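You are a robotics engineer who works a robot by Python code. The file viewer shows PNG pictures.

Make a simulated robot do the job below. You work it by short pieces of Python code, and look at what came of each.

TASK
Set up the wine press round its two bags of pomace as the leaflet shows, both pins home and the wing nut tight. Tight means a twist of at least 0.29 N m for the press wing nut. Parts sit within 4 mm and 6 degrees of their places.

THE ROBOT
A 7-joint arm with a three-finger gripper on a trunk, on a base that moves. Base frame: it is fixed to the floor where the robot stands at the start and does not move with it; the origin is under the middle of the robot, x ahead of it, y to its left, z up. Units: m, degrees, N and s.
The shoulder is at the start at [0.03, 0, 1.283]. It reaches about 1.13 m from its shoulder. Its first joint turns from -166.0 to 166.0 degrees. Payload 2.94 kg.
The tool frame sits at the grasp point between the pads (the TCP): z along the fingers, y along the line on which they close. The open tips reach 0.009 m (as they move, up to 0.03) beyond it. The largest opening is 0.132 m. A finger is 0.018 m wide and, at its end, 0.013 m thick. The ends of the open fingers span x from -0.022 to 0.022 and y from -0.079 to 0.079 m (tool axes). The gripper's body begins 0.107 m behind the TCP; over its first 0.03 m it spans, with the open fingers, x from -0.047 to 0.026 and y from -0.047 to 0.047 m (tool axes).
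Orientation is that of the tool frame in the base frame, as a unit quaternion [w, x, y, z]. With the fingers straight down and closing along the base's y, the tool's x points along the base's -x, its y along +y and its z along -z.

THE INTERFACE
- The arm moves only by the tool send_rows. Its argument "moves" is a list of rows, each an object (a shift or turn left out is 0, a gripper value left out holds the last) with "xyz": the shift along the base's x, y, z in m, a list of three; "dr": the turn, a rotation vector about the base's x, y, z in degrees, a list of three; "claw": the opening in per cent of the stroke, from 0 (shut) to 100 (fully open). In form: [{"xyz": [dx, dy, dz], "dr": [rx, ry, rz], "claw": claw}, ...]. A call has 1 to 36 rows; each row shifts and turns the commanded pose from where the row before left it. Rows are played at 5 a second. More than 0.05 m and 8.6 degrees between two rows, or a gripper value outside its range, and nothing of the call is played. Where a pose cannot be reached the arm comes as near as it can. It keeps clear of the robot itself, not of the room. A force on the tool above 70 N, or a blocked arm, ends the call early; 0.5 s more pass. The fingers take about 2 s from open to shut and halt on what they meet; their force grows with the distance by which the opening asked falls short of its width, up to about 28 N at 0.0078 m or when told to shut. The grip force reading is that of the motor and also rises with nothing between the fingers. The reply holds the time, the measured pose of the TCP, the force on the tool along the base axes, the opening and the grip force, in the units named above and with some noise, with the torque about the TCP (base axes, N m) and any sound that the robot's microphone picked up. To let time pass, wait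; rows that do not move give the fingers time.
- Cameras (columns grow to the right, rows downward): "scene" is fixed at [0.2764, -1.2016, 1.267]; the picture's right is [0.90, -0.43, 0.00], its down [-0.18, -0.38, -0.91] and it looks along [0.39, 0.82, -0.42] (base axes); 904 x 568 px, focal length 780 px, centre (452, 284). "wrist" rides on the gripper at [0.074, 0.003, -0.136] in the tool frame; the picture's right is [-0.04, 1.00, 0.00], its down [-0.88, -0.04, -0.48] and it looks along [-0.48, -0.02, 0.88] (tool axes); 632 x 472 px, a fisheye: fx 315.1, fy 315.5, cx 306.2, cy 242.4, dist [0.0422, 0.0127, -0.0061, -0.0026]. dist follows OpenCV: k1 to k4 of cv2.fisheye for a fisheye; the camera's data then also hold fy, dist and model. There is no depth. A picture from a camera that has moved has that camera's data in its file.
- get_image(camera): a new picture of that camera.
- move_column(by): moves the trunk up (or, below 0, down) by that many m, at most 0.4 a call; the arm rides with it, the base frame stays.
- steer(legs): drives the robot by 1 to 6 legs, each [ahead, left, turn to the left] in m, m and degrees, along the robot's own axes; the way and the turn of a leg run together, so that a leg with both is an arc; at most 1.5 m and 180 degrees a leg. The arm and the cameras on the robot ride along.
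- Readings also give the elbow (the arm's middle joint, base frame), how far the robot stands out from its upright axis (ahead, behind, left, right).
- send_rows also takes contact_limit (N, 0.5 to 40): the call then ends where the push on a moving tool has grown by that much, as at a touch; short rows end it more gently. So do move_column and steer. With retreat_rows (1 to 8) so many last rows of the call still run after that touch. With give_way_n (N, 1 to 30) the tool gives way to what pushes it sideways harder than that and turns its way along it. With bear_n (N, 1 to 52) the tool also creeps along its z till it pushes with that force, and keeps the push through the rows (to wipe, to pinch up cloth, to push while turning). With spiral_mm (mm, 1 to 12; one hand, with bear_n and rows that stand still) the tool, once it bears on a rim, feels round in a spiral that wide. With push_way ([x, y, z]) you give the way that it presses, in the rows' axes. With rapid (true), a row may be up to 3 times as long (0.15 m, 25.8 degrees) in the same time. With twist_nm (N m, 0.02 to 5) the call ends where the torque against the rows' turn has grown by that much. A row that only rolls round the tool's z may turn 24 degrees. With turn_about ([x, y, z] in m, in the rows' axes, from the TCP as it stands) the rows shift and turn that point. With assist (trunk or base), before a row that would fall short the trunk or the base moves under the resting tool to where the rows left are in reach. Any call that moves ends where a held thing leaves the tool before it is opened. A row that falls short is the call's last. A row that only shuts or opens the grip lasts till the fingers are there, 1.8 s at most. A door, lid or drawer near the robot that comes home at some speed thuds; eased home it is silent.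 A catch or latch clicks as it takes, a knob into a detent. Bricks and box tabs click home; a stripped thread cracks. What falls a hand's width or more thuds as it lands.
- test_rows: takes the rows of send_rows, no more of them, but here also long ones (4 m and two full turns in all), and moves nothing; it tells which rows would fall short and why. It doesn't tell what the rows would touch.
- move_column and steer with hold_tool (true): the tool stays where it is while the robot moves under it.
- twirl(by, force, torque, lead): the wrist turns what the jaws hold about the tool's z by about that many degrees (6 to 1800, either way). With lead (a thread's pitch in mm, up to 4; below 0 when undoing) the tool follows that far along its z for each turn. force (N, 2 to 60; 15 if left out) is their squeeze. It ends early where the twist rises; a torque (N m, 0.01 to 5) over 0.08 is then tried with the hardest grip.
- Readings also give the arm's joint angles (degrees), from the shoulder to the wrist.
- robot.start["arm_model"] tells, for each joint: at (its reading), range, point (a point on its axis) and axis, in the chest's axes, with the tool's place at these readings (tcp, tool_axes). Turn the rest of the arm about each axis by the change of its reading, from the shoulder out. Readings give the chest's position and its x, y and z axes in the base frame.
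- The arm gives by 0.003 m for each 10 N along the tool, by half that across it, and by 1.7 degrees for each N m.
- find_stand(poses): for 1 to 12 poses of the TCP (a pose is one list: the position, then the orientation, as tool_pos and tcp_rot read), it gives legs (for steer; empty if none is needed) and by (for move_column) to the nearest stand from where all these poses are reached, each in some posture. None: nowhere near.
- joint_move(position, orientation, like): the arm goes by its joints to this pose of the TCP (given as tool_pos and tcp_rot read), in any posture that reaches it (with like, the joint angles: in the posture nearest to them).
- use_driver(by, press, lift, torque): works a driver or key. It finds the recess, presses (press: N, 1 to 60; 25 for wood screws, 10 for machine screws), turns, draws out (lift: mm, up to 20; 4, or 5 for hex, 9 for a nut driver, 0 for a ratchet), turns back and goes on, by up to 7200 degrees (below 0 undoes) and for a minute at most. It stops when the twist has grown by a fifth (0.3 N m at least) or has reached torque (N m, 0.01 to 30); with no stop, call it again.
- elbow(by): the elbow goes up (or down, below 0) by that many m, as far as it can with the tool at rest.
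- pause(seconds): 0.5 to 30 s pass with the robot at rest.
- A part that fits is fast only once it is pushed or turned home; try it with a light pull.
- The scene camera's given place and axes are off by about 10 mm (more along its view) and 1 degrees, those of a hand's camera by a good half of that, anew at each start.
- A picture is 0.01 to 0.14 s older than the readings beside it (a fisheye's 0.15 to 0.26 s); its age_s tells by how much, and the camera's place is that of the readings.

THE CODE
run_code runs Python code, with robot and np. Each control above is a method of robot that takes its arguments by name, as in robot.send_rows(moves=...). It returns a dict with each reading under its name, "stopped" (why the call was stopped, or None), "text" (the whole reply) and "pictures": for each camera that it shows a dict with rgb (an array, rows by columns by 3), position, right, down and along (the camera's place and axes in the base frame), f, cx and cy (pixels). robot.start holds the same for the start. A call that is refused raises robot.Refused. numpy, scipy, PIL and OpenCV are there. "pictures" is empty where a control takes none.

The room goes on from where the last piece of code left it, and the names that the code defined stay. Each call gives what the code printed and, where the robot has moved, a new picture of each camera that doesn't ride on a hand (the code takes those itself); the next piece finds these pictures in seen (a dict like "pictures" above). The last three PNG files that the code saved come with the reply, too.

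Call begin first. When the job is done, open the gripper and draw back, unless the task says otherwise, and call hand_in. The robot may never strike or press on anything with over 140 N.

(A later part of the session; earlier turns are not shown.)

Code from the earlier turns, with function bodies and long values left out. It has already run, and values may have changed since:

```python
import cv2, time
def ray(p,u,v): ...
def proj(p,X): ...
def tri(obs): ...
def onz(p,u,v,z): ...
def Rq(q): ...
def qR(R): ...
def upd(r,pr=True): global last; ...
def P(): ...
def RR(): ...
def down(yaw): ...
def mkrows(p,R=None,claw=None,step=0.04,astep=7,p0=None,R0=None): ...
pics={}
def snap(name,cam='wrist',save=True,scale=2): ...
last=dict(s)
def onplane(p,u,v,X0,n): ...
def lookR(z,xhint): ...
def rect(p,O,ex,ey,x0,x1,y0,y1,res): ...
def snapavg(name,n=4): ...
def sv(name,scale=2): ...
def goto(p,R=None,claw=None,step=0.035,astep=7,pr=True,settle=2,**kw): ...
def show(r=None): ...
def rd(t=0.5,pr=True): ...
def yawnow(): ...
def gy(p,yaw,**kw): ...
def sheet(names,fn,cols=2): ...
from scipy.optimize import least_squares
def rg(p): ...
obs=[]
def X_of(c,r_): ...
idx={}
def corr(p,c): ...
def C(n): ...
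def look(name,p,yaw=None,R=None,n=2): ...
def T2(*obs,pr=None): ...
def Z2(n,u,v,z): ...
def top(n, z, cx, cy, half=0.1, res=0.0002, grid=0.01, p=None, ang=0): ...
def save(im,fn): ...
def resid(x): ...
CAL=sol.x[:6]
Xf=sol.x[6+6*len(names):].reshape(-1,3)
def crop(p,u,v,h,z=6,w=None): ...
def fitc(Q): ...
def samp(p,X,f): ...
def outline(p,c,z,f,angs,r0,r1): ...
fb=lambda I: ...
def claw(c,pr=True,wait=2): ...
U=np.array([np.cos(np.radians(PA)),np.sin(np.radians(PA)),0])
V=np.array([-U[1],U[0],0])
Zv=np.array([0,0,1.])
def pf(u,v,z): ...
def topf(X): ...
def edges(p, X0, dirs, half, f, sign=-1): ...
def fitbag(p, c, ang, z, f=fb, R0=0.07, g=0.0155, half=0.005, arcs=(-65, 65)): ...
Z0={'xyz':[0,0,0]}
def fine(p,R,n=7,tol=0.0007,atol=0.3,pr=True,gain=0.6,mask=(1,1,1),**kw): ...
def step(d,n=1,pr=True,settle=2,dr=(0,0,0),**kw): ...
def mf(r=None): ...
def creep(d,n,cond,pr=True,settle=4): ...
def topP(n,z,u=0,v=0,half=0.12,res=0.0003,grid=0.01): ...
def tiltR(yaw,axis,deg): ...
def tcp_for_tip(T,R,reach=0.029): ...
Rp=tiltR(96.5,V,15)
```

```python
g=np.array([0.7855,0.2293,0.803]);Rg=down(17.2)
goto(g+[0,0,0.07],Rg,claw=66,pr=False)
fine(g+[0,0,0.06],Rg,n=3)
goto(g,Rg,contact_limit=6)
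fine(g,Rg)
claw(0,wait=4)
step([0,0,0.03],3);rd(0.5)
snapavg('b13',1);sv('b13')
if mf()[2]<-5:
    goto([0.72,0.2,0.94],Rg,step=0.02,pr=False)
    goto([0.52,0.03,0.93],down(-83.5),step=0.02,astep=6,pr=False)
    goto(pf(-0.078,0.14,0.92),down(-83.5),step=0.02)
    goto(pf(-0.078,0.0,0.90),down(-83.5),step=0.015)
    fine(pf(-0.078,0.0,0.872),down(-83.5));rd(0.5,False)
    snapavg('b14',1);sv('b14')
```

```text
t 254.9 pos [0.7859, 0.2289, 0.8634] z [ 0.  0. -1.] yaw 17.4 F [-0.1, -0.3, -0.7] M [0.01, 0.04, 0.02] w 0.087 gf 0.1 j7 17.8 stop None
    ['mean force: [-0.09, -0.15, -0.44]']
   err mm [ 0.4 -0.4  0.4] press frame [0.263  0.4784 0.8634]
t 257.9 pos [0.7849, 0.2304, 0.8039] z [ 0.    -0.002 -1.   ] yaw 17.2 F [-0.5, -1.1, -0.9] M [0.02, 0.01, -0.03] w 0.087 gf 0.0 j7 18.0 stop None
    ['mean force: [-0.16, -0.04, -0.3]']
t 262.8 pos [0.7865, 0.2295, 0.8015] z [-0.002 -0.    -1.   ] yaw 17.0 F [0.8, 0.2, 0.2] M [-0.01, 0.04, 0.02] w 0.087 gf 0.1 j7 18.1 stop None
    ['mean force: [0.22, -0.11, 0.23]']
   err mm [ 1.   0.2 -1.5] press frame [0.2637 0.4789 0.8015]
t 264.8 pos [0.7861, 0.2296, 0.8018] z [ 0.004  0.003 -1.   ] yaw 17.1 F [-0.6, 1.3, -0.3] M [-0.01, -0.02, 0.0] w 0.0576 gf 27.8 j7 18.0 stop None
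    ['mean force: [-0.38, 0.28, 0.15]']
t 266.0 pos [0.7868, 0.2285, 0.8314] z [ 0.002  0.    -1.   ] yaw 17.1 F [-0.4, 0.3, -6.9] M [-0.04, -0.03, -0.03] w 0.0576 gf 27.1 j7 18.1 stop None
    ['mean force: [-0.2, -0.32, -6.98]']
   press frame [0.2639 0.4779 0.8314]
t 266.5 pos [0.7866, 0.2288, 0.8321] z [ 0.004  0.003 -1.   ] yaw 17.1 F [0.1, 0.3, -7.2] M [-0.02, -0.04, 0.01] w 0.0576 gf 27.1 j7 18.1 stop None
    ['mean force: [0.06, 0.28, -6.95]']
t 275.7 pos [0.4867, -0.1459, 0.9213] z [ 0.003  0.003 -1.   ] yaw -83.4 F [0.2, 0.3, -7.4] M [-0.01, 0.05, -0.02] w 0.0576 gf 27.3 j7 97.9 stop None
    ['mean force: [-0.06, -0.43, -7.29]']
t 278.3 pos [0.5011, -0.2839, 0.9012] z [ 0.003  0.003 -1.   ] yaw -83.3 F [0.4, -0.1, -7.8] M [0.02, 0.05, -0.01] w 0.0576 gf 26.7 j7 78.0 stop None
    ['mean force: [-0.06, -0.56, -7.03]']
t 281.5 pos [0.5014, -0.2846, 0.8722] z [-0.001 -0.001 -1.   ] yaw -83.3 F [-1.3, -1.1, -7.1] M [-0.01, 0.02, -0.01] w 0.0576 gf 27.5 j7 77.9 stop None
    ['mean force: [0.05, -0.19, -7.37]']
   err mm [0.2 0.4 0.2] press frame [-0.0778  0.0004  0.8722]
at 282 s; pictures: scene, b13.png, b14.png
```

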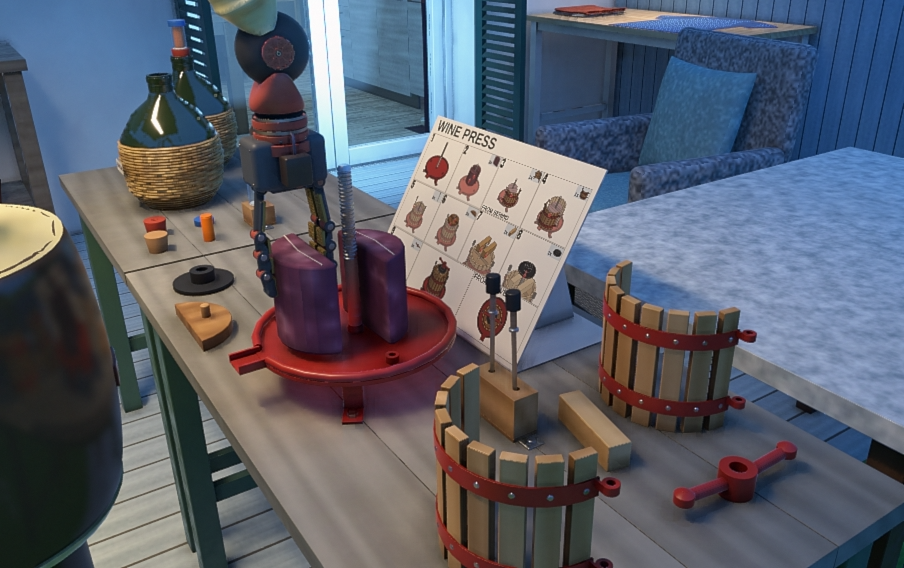

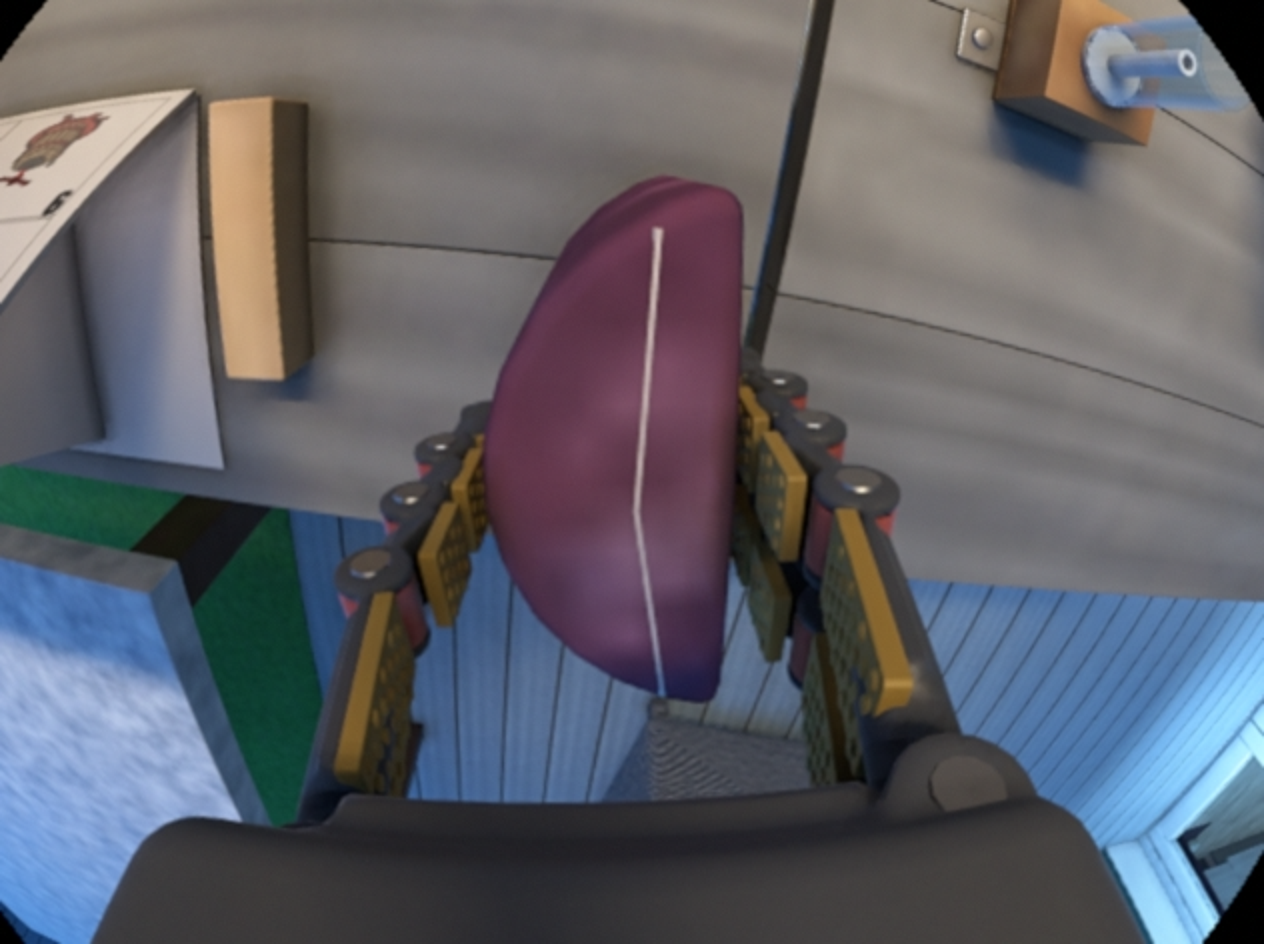

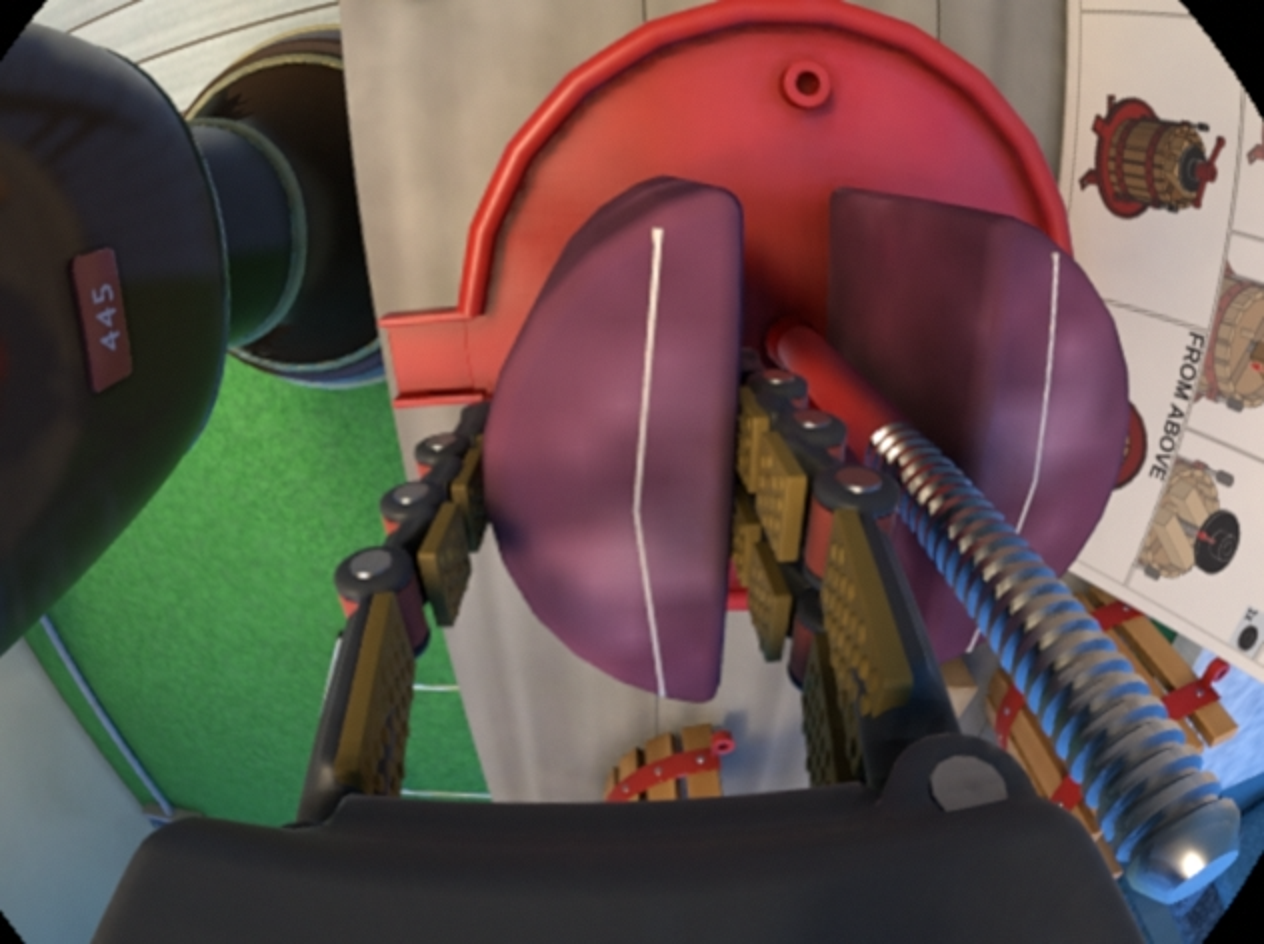

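```python
step([0,0,-0.006],3)
creep([0,0,-0.001],12,lambda f:f[2]>-2)
claw(56,wait=3)
step([0,0,0.10],5,pr=False)
goto(pf(-0.07,0,1.04),down(-83.5),pr=False)
goto(pf(-0.04,-0.03,1.04),down(-83.5),claw=100,pr=False);rd(1)
snapavg('b15',2)
save(topP('b15',0.880,half=0.13,res=0.00025),'t.png')
```

```text
t 283.1 pos [0.5009, -0.2833, 0.8672] z [-0.001 -0.001 -1.   ] yaw -83.3 F [0.4, -0.6, -6.1] M [0.0, 0.03, 0.03] w 0.0576 gf 27.5 j7 77.9 stop None
    ['mean force: [-0.3, -0.31, -7.38]']
   press frame [-0.0781  0.0018  0.8672]
[-0.0762  0.      0.8654] F [ 0.18  0.18 -7.32] M [-0.01, 0.02, -0.03] 
[-0.0773 -0.      0.8657] F [-0.04  0.05 -7.18] M [0.01, 0.05, -0.01] 
[-0.0772 -0.0007  0.864 ] F [ 0.36  0.09 -6.82] M [-0.02, 0.01, -0.01] 
[-0.0771 -0.001   0.8639] F [-0.4   0.75 -5.43] M [-0.05, -0.01, 0.0] 
[-0.0785  0.0018  0.8636] F [-0.14  0.37 -2.55] M [-0.17, -0.08, -0.04] 
[-0.0779 -0.0006  0.8617] F [-1.03  0.3   0.71] M [-0.14, -0.07, -0.06] 
t 291.5 pos [0.4996, -0.2848, 0.8634] z [ 0.003 -0.003 -1.   ] yaw -83.3 F [-0.9, 0.0, -0.1] M [0.01, -0.02, 0.01] w 0.0745 gf 0.1 j7 78.1 stop None
    ['mean force: [-0.04, 0.06, -0.78]']
t 296.6 pos [0.5405, -0.3131, 1.0394] z [ 0.01  -0.001 -1.   ] yaw -83.4 F [0.0, 0.8, 0.3] M [-0.03, 0.0, -0.02] w 0.1318 gf 0.2 j7 75.8 stop None
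    ['mean force: [-0.18, 0.0, -0.15]']
at 297 s; pictures: scene, t.png
```

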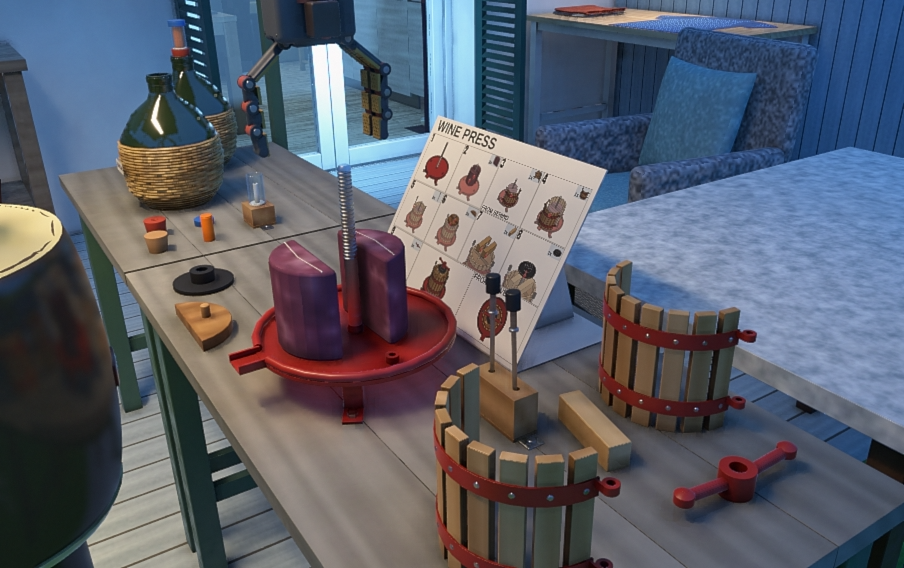

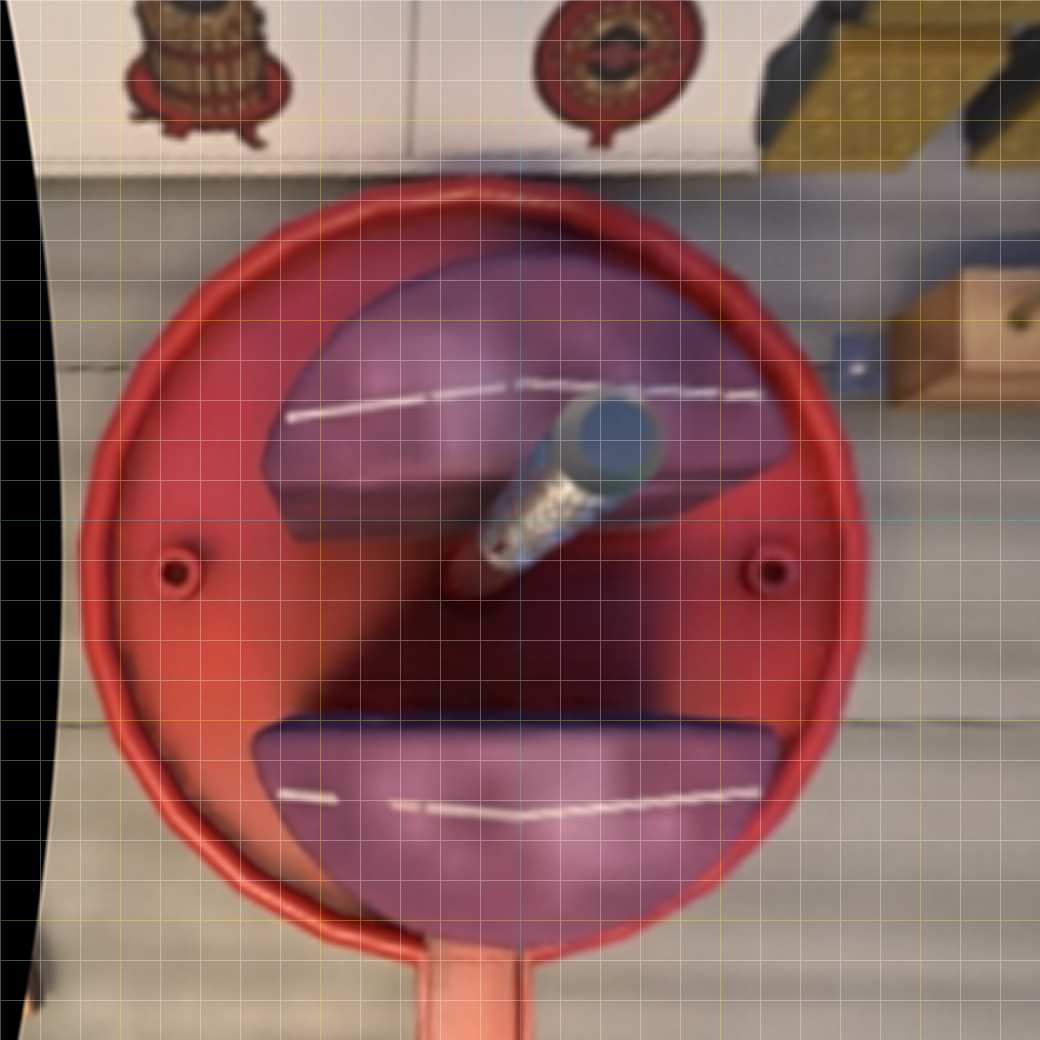

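```python
Rp2=tiltR(-83.5,V,-15);print(Rp2.as_matrix()[:,2])
claw(0,False)
goto(tcp_for_tip(pf(-0.15,0,1.0),Rp2),Rp2,pr=False)
goto(tcp_for_tip(pf(-0.145,0,0.86),Rp2),Rp2)
print(last['joint angles'],last['elbow'])
goto(tcp_for_tip(pf(-0.129,0,0.785),Rp2),Rp2,contact_limit=5)
fine(tcp_for_tip(pf(-0.129,0,0.785),Rp2),Rp2)
def pushline(utarget,v0,z0,sgn,fmax=7):
    for i in range(25):
        q=topf(P());rem=(utarget-q[0])*sgn
        if rem<0.0007: break
        d=min(0.005,max(rem*0.6,0.001))
        r=upd(robot.send_rows(moves=[{'xyz':(U*d*sgn+V*(v0-q[1])*0.4+Zv*(z0-q[2])*0.3).tolist()}]+[Z0]*3),False)
        print(topf(P()),mf())
        if np.hypot(*mf()[:2])>fmax or r['stopped']: break
pushline(-0.0873,0,0.813,1)
step(-U*0.02,2,pr=False)
goto(pf(-0.16,0,0.95),Rp2,pr=False)
goto(pf(-0.11,-0.03,1.05),down(-83.5),pr=False)
goto(pf(0.0,-0.05,1.04),down(-83.5),claw=100,pr=False);rd(1)
snapavg('b16',2)
save(topP('b16',0.880,half=0.13,res=0.00025),'t.png')
```

```text
[ 0.2572  0.0293 -0.9659]
t 302.4 pos [0.4282, -0.2912, 0.8867] z [ 0.25   0.024 -0.968] yaw -83.4 F [-0.8, 0.9, -0.4] M [-0.02, 0.01, 0.0] w 0.0 gf 23.6 j7 53.1 stop None
    ['mean force: [0.21, 0.16, -0.88]']
[7.7, -28.9, 66.2, 119.1, 23.6, 10.8, 53.1] [0.1687, -0.292, 1.5039]
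t 306.4 pos [0.4426, -0.2919, 0.8118] z [ 0.259  0.038 -0.965] yaw -83.4 F [0.6, -0.3, 0.1] M [0.03, 0.02, -0.06] w 0.0 gf 23.4 j7 45.2 stop None
    ['mean force: [0.32, -0.05, 0.05]']
t 308.8 pos [0.4429, -0.2913, 0.8131] z [ 0.261  0.031 -0.965] yaw -83.3 F [0.1, 0.3, 0.5] M [-0.02, -0.01, 0.0] w 0.0 gf 23.3 j7 45.9 stop None
    ['mean force: [-0.19, -0.03, -0.44]']
   err mm [-0.2  0.4  0.1] press frame [-0.1366  0.0004  0.8131]
[-0.1316 -0.0009  0.813 ] [-0.21 -0.05  0.3 ]
[-0.1271  0.0006  0.8127] [ 0.    0.24 -0.4 ]
[-0.1216  0.0009  0.8132] [-3.06 -0.33  1.43]
[-0.1175  0.0005  0.8124] [-2.41 -0.7   0.78]
[-0.1115  0.0004  0.8126] [-2.09 -0.14  0.64]
[-0.1079 -0.0018  0.8126] [-2.36  0.14  0.84]
[-0.1026 -0.0005  0.8132] [-3.03 -0.3   0.47]
[-0.0984 -0.0015  0.8132] [-3.11 -0.59  1.54]
[-0.0937 -0.0006  0.8135] [-2.54  0.04  0.91]
[-0.0892  0.0001  0.8131] [-2.31 -0.66 -0.05]
[-0.0891  0.0001  0.8131] [-2.81 -1.47  0.56]
[-0.0878 -0.0007  0.8136] [-3.1  -0.19  0.8 ]
t 327.4 pos [0.5833, -0.3231, 1.0409] z [-0.004  0.004 -1.   ] yaw -83.5 F [-0.3, -0.4, 0.3] M [-0.01, -0.01, 0.0] w 0.1319 gf 0.0 j7 75.0 stop None
    ['mean force: [0.03, 0.16, 0.0]']
at 327 s; pictures: scene, t.png
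```

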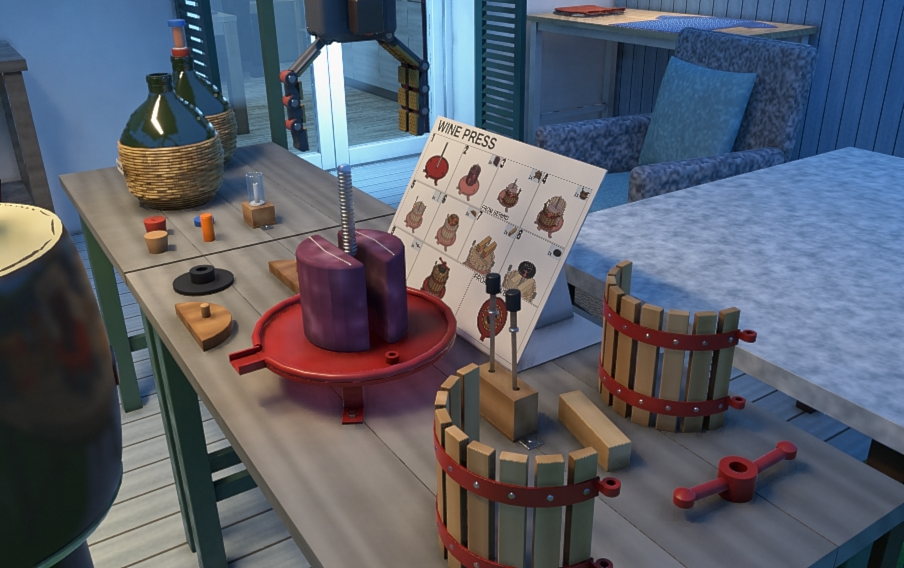

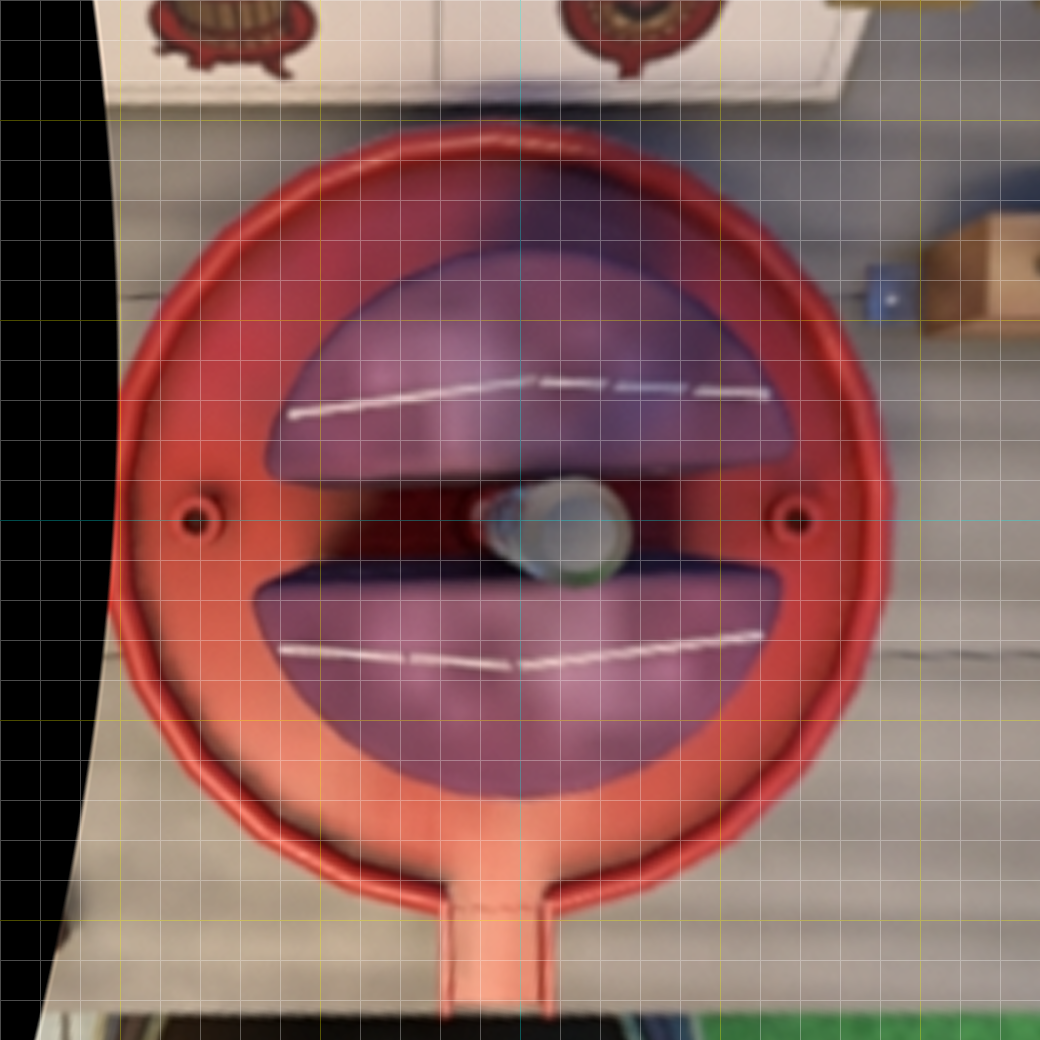

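```python
goto(pf(0.035,-0.06,1.03),down(-83.5),pr=False);rd(1,False);snapavg('b17',2)
goto(pf(0.075,0.0,1.03),down(6.5),pr=False);rd(1,False);snapavg('b18',2)
goto(pf(0.0,0.06,1.03),down(96.5),pr=False);rd(1,False);snapavg('b19',2)
def blob(p,X,rad=0.007,f=lambda I:I[...,0],res=0.0002,dark=True):
    X=np.array(X,float)
    for it in range(3):
        g=np.arange(-rad,rad+1e-9,res);A,B=np.meshgrid(g,g);m=np.hypot(A,B)<rad
        v=samp(p,X+np.stack([A,B,0*A],-1),f)
        if not dark: v=-v
        th=(np.percentile(v[m],10)+np.percentile(v[m],75))/2;w=np.clip((th-v)/(0.2*abs(th-v[m].min()))+0.5,0,1)*m
        X=X+np.array([(w*A).sum(),(w*B).sum(),0])/w.sum()
    return X
def seam(p,pts,z):
    out=[]
    for k in pts:
        ss=np.arange(-0.004,0.004,0.0001);X=np.array(k)+ss[:,None]*U
        v=samp(p,X,lambda I:I[...,1]);v=np.clip(v-np.median(v)-0.3*(v.max()-np.median(v)),0,None);out.append(topf((X*v[:,None]).sum(0)/v.sum()))
    return np.array(out)
fb2=lambda I:(I[...,2]-I[...,1])/(I.sum(-1)+30)
for n in ('b11','b15','b16','b17','b18','b19'):
    p=C(n);l=topf(blob(p,pf(0,0.1045,0.761)));r_=topf(blob(p,pf(0,-0.1045,0.761)));print(n,l,r_,(l+r_)/2)
save(np.vstack([np.hstack([topP(n,0.874,half=0.08,res=0.00025) for n in ('b16','b17')]),np.hstack([topP(n,0.874,half=0.08,res=0.00025) for n in ('b18','b19')])]),'t.png')
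```

```text
b11 [-0.0013  0.1063  0.761 ] [-0.0011 -0.1037  0.761 ] [-0.0012  0.0013  0.761 ]
b15 [-0.002   0.1044  0.761 ] [-0.002  -0.1054  0.761 ] [-0.002  -0.0005  0.761 ]
b16 [-0.0016  0.1043  0.761 ] [-0.0012 -0.1061  0.761 ] [-0.0014 -0.0009  0.761 ]
b17 [-0.0025  0.1042  0.761 ] [-0.0022 -0.1058  0.761 ] [-0.0024 -0.0008  0.761 ]
b18 [-0.0003  0.1036  0.761 ] [ 0.0001 -0.1063  0.761 ] [-0.0001 -0.0013  0.761 ]
b19 [-0.0003  0.1062  0.761 ] [-0.0007 -0.1038  0.761 ] [-0.0005  0.0012  0.761 ]
at 338 s; pictures: scene, t.png
```

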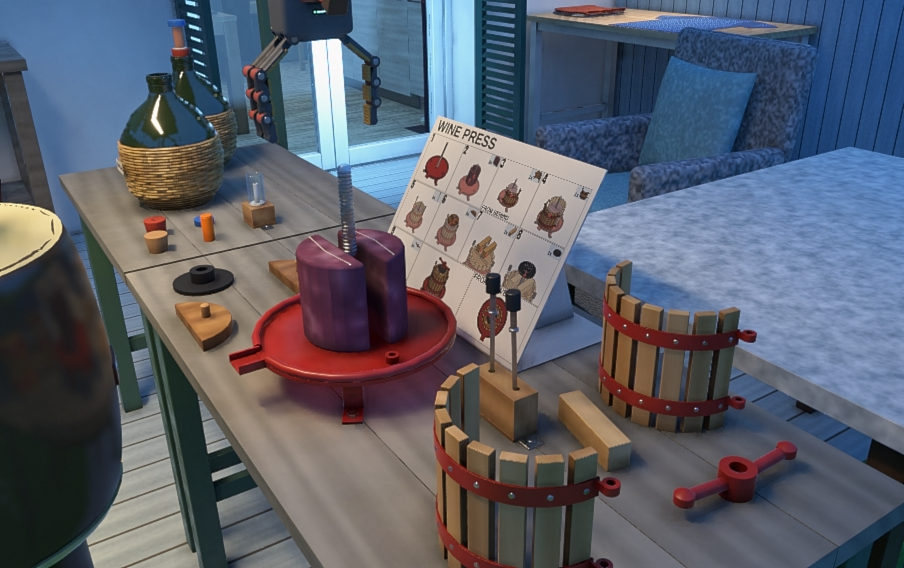

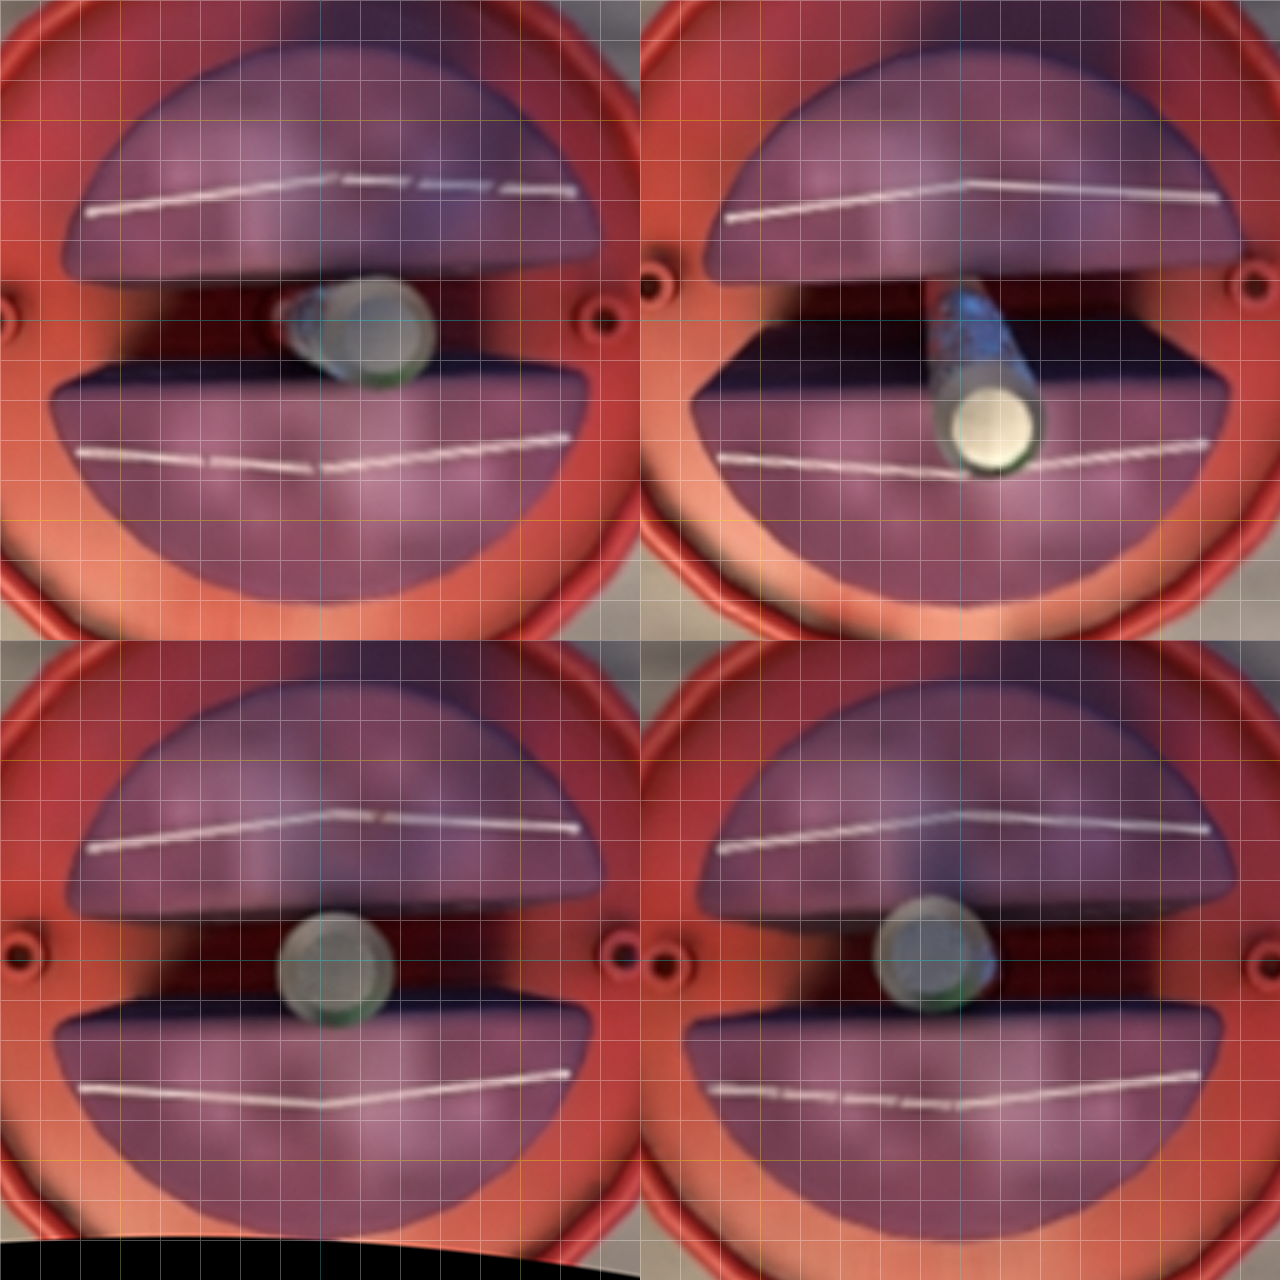

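```python
obs=[o for o in obs if o[0] not in (idx['bL'],idx['bR'])]
vis={'bL':['c0','c1','c2','c3','c4','c5','c6','c7','c8','c9','a1','a2','b1','b3','b8','b11','b14','b15','b16','b17','b18','b19'],'bR':['c0','c1','c2','c3','c4','c6','c7','c8','c9','a1','a3','k1','k4','k5','b7','b8','b9','b10','b11','b15','b16','b17','b18','b19']}
tiles=[]
for k,vv in (('bL',0.1045),('bR',-0.1045)):
    for n in vis[k]:
        p=C(n);X=blob(p,pf(-0.001,vv,0.762),rad=0.0075);uv=proj(p,X);obs.append((idx[k],n,*uv))
        t_=top(n,0.762,X[0],X[1],0.015,0.00025,grid=0);cv2.circle(t_,(60,60),19,(0,255,0),1);tiles.append(t_[:120,:120])
while len(tiles)%10: tiles.append(tiles[0]*0)
save(np.vstack([np.hstack(tiles[i:i+10]) for i in range(0,len(tiles),10)]),'t.png')
extra2=[[('k1',791,310),('k2',467,246),('k4',243,366),('k5',406,432)],[('k2',499,230),('k4',303,327),('k5',444,379)],[('k2',616,597),('k4',351,631),('k5',721,594)],[('k4',638,484),('k5',853,224),('k3',411,304),('k1',551,603)],
[('k4',541,490),('k5',777,316),('k3',392,189),('k2',798,398)],[('k4',735,471),('k5',918,131),('k3',436,406),('k2',998,350)],[('k4',493,225),('k5',502,131),('k3',717,143),('k2',733,79)],[('k4',495,386),('k5',645,258),('k3',526,133),('k2',747,272)],[('k4',534,387),('k5',678,225),('k3',526,181),('k2',794,268)],[('k4',396,237),('k5',434,215),('k3',724,38),('k2',632,90)],[('k4',378,162),('k5',361,178),('k3',808,33)]]
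Xs=list(Xf)
for ob in extra2:
    Xs.append(T2(*ob))
    for n,u,v in ob: obs.append((len(Xs)-1,n,u/2-.25,v/2-.25))
for n,u,v in [('b7',1149,772),('b8',767,301),('b11',707,199)]: obs.append((idx['top'],n,u/2-.25,v/2-.25))
for j,ob in {63:[('b4',628,64),('b5',659,230)],64:[('b4',619,245),('b5',637,511)],65:[('b4',641,408),('b5',663,696)],67:[('b4',316,138),('b5',221,263),('b6',260,250),('b11',599,574),('b8',621,601)],76:[('b4',1067,132),('b5',1178,239),('b6',1136,227)],78:[('b4',1021,311),('b5',1132,502),('b6',1085,464),('b12',1083,57),('b13',1187,63)]}.items():
    for n,u,v in ob:
        if j<66 and n=='b5': continue
        obs.append((j,n,u/2-.25,v/2-.25))
names=sorted(set(o[1] for o in obs));Xs=np.array(Xs)
byv={n:(np.array([o[0] for o in obs if o[1]==n],int),np.array([o[2:] for o in obs if o[1]==n])) for n in names}
def resid(x):
    X=x[6+6*len(names):].reshape(-1,3);out=[]
    for k,n in enumerate(names):
        i,uv=byv[n];dv=x[6+6*k:12+6*k]
        out.append(((proj(corr(pics[n],x[:6]+dv),X[i])-uv)/np.where((i==60)|(i==61),0.25,0.45)[:,None]).ravel())
        sc=1 if n[0] in 'cbk' else 5
        out.append(dv/np.array([.0006]*3+[.0012]*3)/sc)
    out.append(((X-Xs)/0.05).ravel())
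    return np.concatenate(out)
sol=least_squares(resid,np.r_[CAL,np.zeros(6*len(names)),Xs.ravel()],loss='soft_l1',x_scale=0.001,max_nfev=15)
CAL2=sol.x[:6];print(CAL[:3]*1000,np.degrees(CAL[3:]));print(CAL2[:3]*1000,np.degrees(CAL2[3:]),np.sqrt(np.mean(sol.fun**2)))
print(np.sqrt(np.diag(np.linalg.inv(sol.jac.T@sol.jac)))[:6]*1000)
Xf2=sol.x[6+6*len(names):].reshape(-1,3)
for k in idx: print(k,Xf2[idx[k]],topf(Xf2[idx[k]]))
print(Xf2[63:])
for k,n in enumerate(names): print(n,np.round(sol.x[6+6*k:12+6*k]*1000,1))
```

```text
[-0.0433  2.3084 -0.6222] [-0.3065  0.255   0.1938]
[ 0.2689  2.538  -1.0584] [-0.2621  0.2297  0.2015] 0.6689880448715352
[0.2463 1.4558 2.6171 0.5859 0.6812 0.7702]
bR [ 0.5895 -0.3794  0.7657] [-0.0009 -0.1037  0.7657]
bL [ 0.5658 -0.1727  0.7654] [-0.0011  0.1043  0.7654]
top [ 0.578  -0.2762  0.9895] [-0.0007  0.0001  0.9895]
[[ 0.5538  0.1952  0.8212]
 [ 0.6131  0.2028  0.8234]
 [ 0.6709  0.2228  0.8212]
 [ 0.7243  0.2232  0.8212]
 [ 0.5921  0.0511  0.73  ]
 [ 0.5533  0.1219  0.7117]
 [ 0.5719 -0.0253  0.7117]
 [ 0.4127 -0.0517  0.7319]
 [ 0.3766  0.0187  0.7148]
 [ 0.438   0.1228  0.7236]
 [ 0.831   0.067   0.7325]
 [ 0.8261  0.0956  0.7325]
 [ 0.7108  0.0218  0.7032]
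 [ 0.4958  0.4403  0.7079]
 [ 0.396   0.4189  0.7272]
 [ 0.6017  0.3924  0.7808]
 [ 0.6009 -0.5688  0.819 ]
 [ 0.6011 -0.5691  0.7289]
 [ 0.6285 -0.7729  0.8311]
 [ 0.8476 -0.7164  0.7275]
 [ 0.7691 -0.7204  0.7218]
 [ 0.9254 -0.7111  0.7221]
 [ 0.7557 -0.5107  0.73  ]
 [ 0.7442 -0.6276  0.7287]
 [ 0.7738 -0.6298  0.7311]
 [ 0.6951 -0.5096  0.7566]
 [ 0.6885 -0.459   0.7529]]
a1 [-0.2  5.8  2.3 -3.3  0.8 -1. ]
a2 [ 3.6 -0.6 -0.8 -1.  -2.2 -3.4]
a3 [ 0.  -1.7 -0.9  0.9  0.3 -0.5]
b1 [-0.9  0.2 -1.   0.2 -0.7  1. ]
b10 [-0.  -0.1  0.   0.  -0.3 -0.2]
b11 [-0.2 -0.2 -0.3  0.4  0.3 -0.3]
b12 [-0.2 -0.1  0.1  0.  -0.2 -0.2]
b13 [-0.1 -0.3 -0.1  0.2  0.  -0.2]
b14 [ 0.5  0.6  0.2 -0.4  0.2  0.3]
b15 [ 0.8  0.  -0.2  0.   0.8  0.1]
b16 [ 0.1 -0.3 -0.   0.4  0.   0.2]
b17 [ 0.5 -0.3 -0.2  0.5  0.4  0.4]
b18 [ 0.9 -0.3 -0.3  0.5  0.6  0.5]
b19 [ 0.1 -0.2 -0.2  0.5  0.4 -0.3]
b2 [-0.7  0.4 -0.  -0.6 -0.2 -0.1]
b3 [ 0.6 -0.3 -0.2  0.9  0.4 -1.4]
b4 [-0.1  0.3 -0.  -0.5 -0.1  0.1]
b5 [-0.3  0.4 -0.1 -0.2 -0.  -0.6]
b6 [ 0.8 -0.2  0.5 -0.1  0.1  1.1]
b7 [-0.2  1.2  0.4 -0.   0.1  0.5]
b8 [ 0.6 -0.1  0.1 -0.2  0.8  0.3]
b9 [-0.8 -0.3  0.1  0.1 -0.3 -0.4]
c0 [ 0.1 -1.3 -0.6  0.4  0.5  0.3]
c1 [ 0.3 -0.6 -0.2  0.1 -0.5 -0.2]
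c2 [-0.1  0.   0.1 -1.1  0.4 -1.1]
c3 [-0.1  1.4 -0.4 -0.7 -1.2  0.6]
c4 [0.2 0.  0.2 0.2 1.  0.7]
c5 [-0.5 -0.1  1.   0.  -0.6  0.7]
c6 [ 1.5 -0.3 -0.2  0.4  1.6  0.4]
c7 [-0.1  0.2  1.  -0.3  0.2 -0.6]
c8 [-0.2  0.5  0.7 -0.5  0.1  0.2]
c9 [-0.4  0.7  0.2 -0.5 -0.8  0.5]
k1 [-0.1  0.4  0.7 -0.4 -0.3 -0. ]
k2 [-0.4 -0.1 -0.2  0.3 -0.2 -0.3]
k3 [-0.4  0.2 -0.1 -0.1 -0.5 -0.1]
k4 [-0.2  0.1  0.2 -0.2 -0.1 -0.7]
k5 [ 0.1 -0.4 -0.1  0.6  0.1  1.1]
l1 [-0.5 -0.8  0.5  2.9 -1.1  2. ]
l2 [ 0.   1.4 -4.6  0.7 -2.6 -4.9]
l3 [ 2.2 -1.7 -0.7 -0.  -0.2  1.3]
at 338 s; pictures: t.png
```

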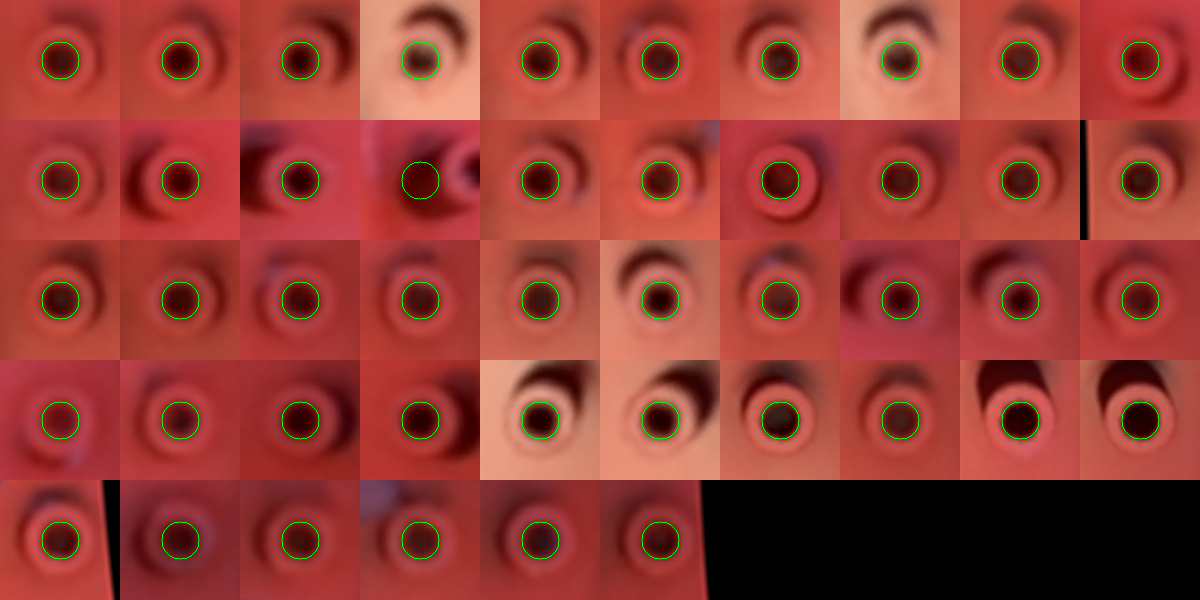

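```python
CAL=CAL2;PC=np.array([0.5778,-0.2761]);PA=6.54
U=np.array([np.cos(np.radians(PA)),np.sin(np.radians(PA)),0]);V=np.array([-U[1],U[0],0])
goto([0.72,-0.52,1.05],down(96.6),pr=False)
goto([0.85,-0.50,0.96],down(96.6),claw=100);rd(1,False);snapavg('k6',2);sv('k6')
print(last['joint angles'],last['elbow'])
save(np.hstack([top('k6',0.855,0.88,-0.535,half=0.125,res=0.0004,ang=6.6),top('k4',0.855,0.88,-0.535,half=0.125,res=0.0004,ang=6.6)]),'t.png')
```

```text
t 342.4 pos [0.8493, -0.4995, 0.9595] z [-0.001 -0.001 -1.   ] yaw 96.6 F [0.2, 0.8, -0.3] M [-0.01, 0.02, 0.01] w 0.1319 gf 0.0 j7 -114.6 stop None
    ['mean force: [0.44, 0.09, -0.12]']
[17.6, 48.9, 17.3, 48.8, 0.8, 65.5, -114.6] [0.4811, -0.4006, 1.3582]
at 343 s; pictures: scene, k6.png, t.png
```

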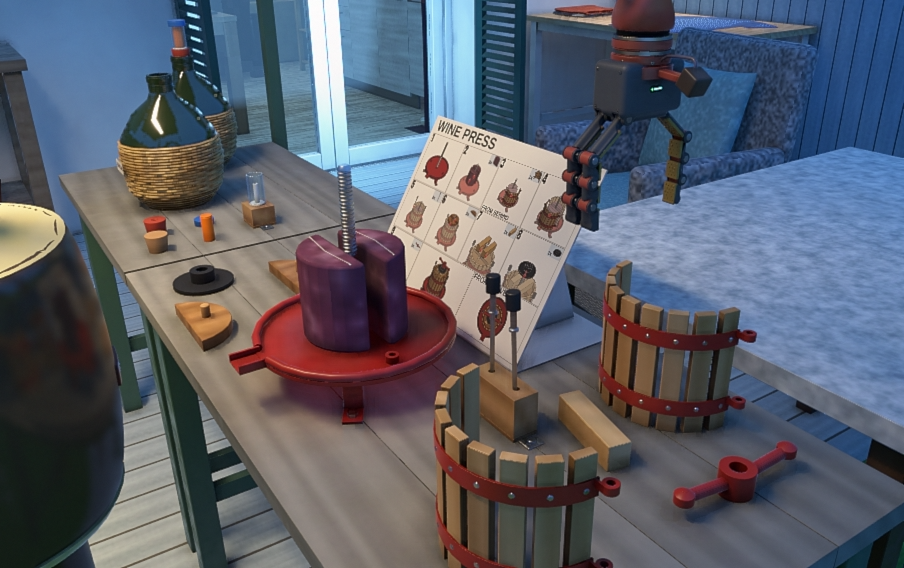

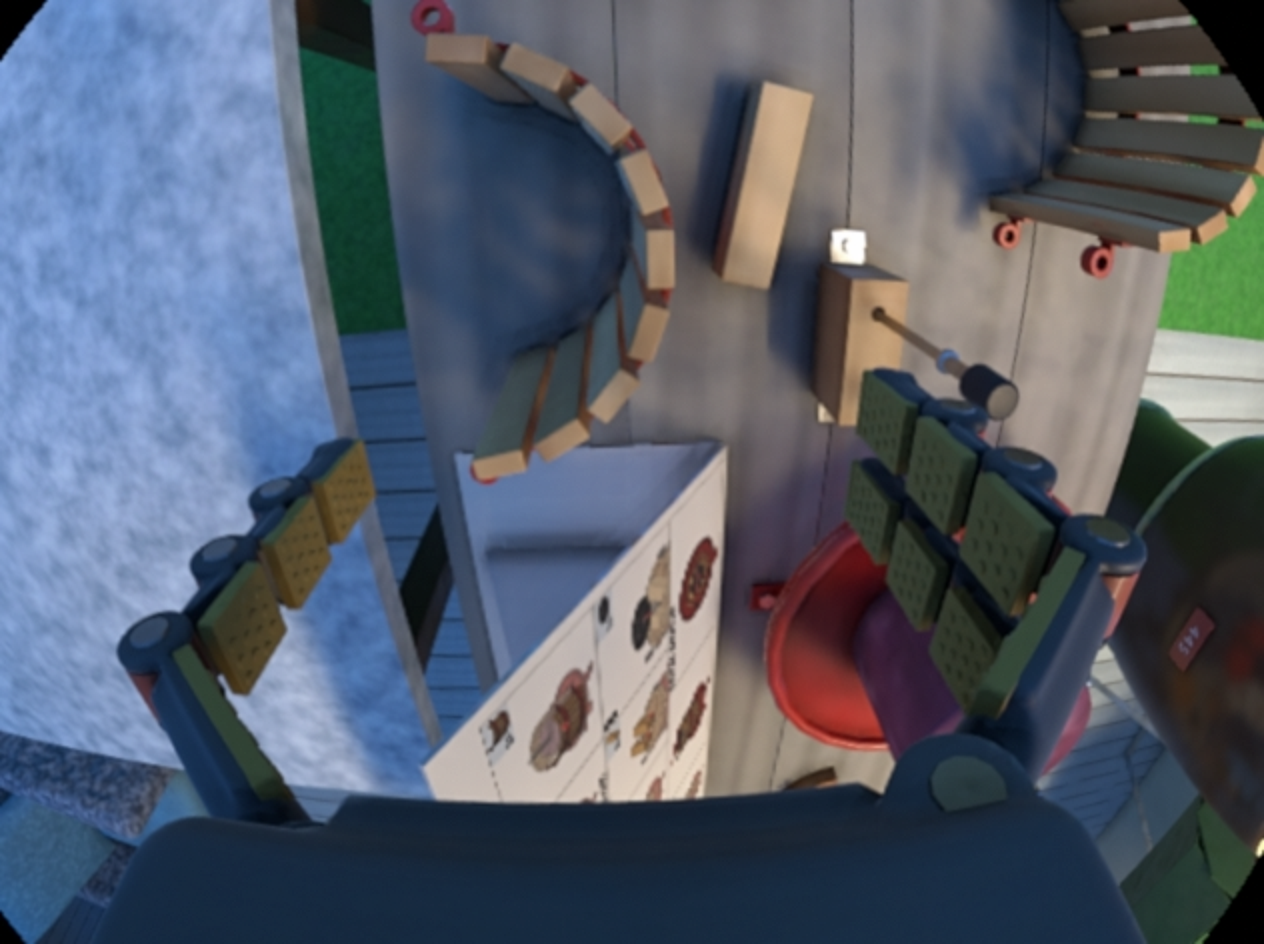

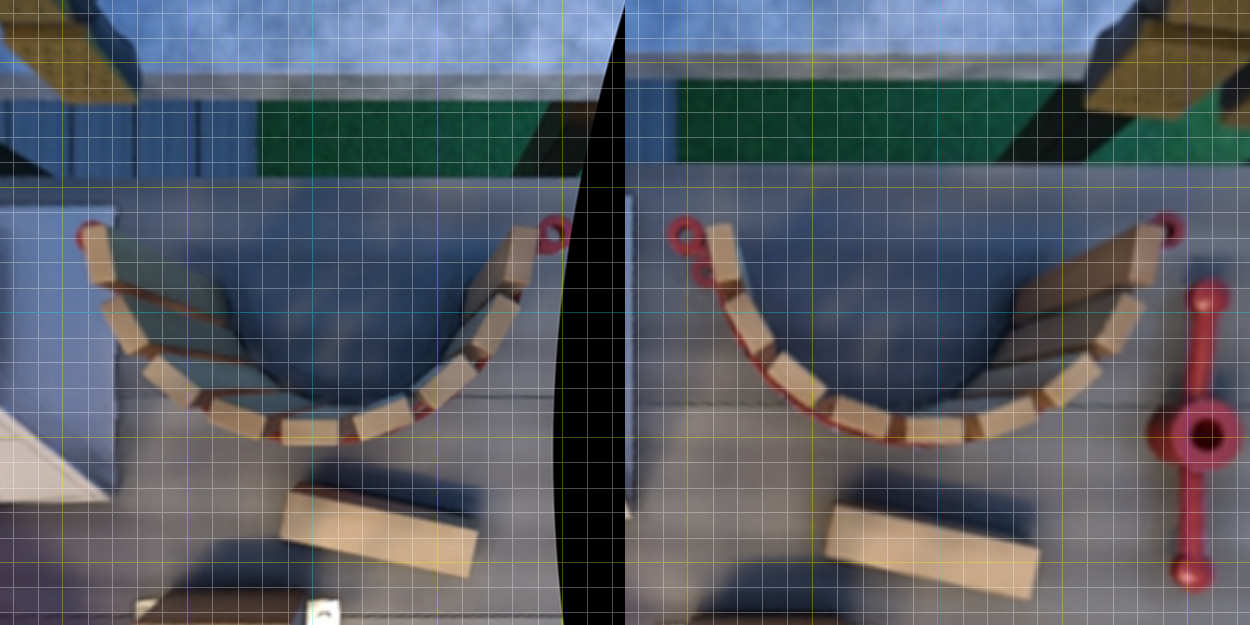

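```python
g=np.array([0.8327,-0.5395,0.8635]);Rg=down(96.4)
goto(g+[0,0,0.05],Rg,claw=28,pr=False)
fine(g+[0,0,0.035],Rg,n=3)
goto(g,Rg,contact_limit=5)
fine(g,Rg)
snapavg('k7',1);sv('k7')
claw(0,wait=4);gp=P();gR=RR()
snapavg('k8',1)
step([0,0,0.025],5);rd(1)
snapavg('k9',1);sv('k9')
```

```text
t 348.3 pos [0.8333, -0.5391, 0.8988] z [ 0.003  0.003 -1.   ] yaw 96.5 F [0.4, -1.2, -0.1] M [0.01, 0.0, 0.02] w 0.0368 gf 0.0 j7 -117.7 stop None
    ['mean force: [0.07, 0.22, 0.2]']
   err mm [0.6 0.4 0.3] press frame [ 0.2239 -0.2904  0.8988]
t 350.3 pos [0.8325, -0.5391, 0.8625] z [-0.013 -0.002 -1.   ] yaw 96.5 F [0.4, -0.9, -0.2] M [-0.01, 0.02, -0.01] w 0.0368 gf 0.1 j7 -117.2 stop None
    ['mean force: [0.1, 0.01, 0.12]']
t 353.2 pos [0.833, -0.5393, 0.8633] z [-0.     0.003 -1.   ] yaw 96.6 F [-0.4, -0.2, 0.4] M [-0.02, -0.01, 0.06] w 0.0368 gf 0.0 j7 -117.7 stop None
    ['mean force: [0.38, 0.18, 0.12]']
   err mm [ 0.3  0.2 -0.2] press frame [ 0.2236 -0.2906  0.8633]
t 355.2 pos [0.8328, -0.5396, 0.8633] z [-0.     0.003 -1.   ] yaw 96.5 F [-2.1, 0.1, 0.0] M [0.05, 0.0, 0.0] w 0.0106 gf 28.1 j7 -117.7 stop None
    ['mean force: [-0.47, 0.12, -0.08]']
t 356.7 pos [0.8346, -0.5399, 0.8864] z [-0.004  0.001 -1.   ] yaw 96.6 F [-0.8, 0.4, -3.9] M [0.01, 0.15, -0.02] w 0.0106 gf 28.2 j7 -117.6 stop None
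    ['mean force: [0.13, 0.38, -4.08]']
   press frame [ 0.2251 -0.2913  0.8864]
t 357.7 pos [0.8347, -0.5399, 0.8865] z [-0.004  0.001 -1.   ] yaw 96.6 F [0.0, 0.0, -4.9] M [-0.02, 0.12, 0.0] w 0.0106 gf 28.1 j7 -117.6 stop None
    ['mean force: [-0.01, 0.04, -4.06]']
at 358 s; pictures: scene, k7.png, k9.png
```

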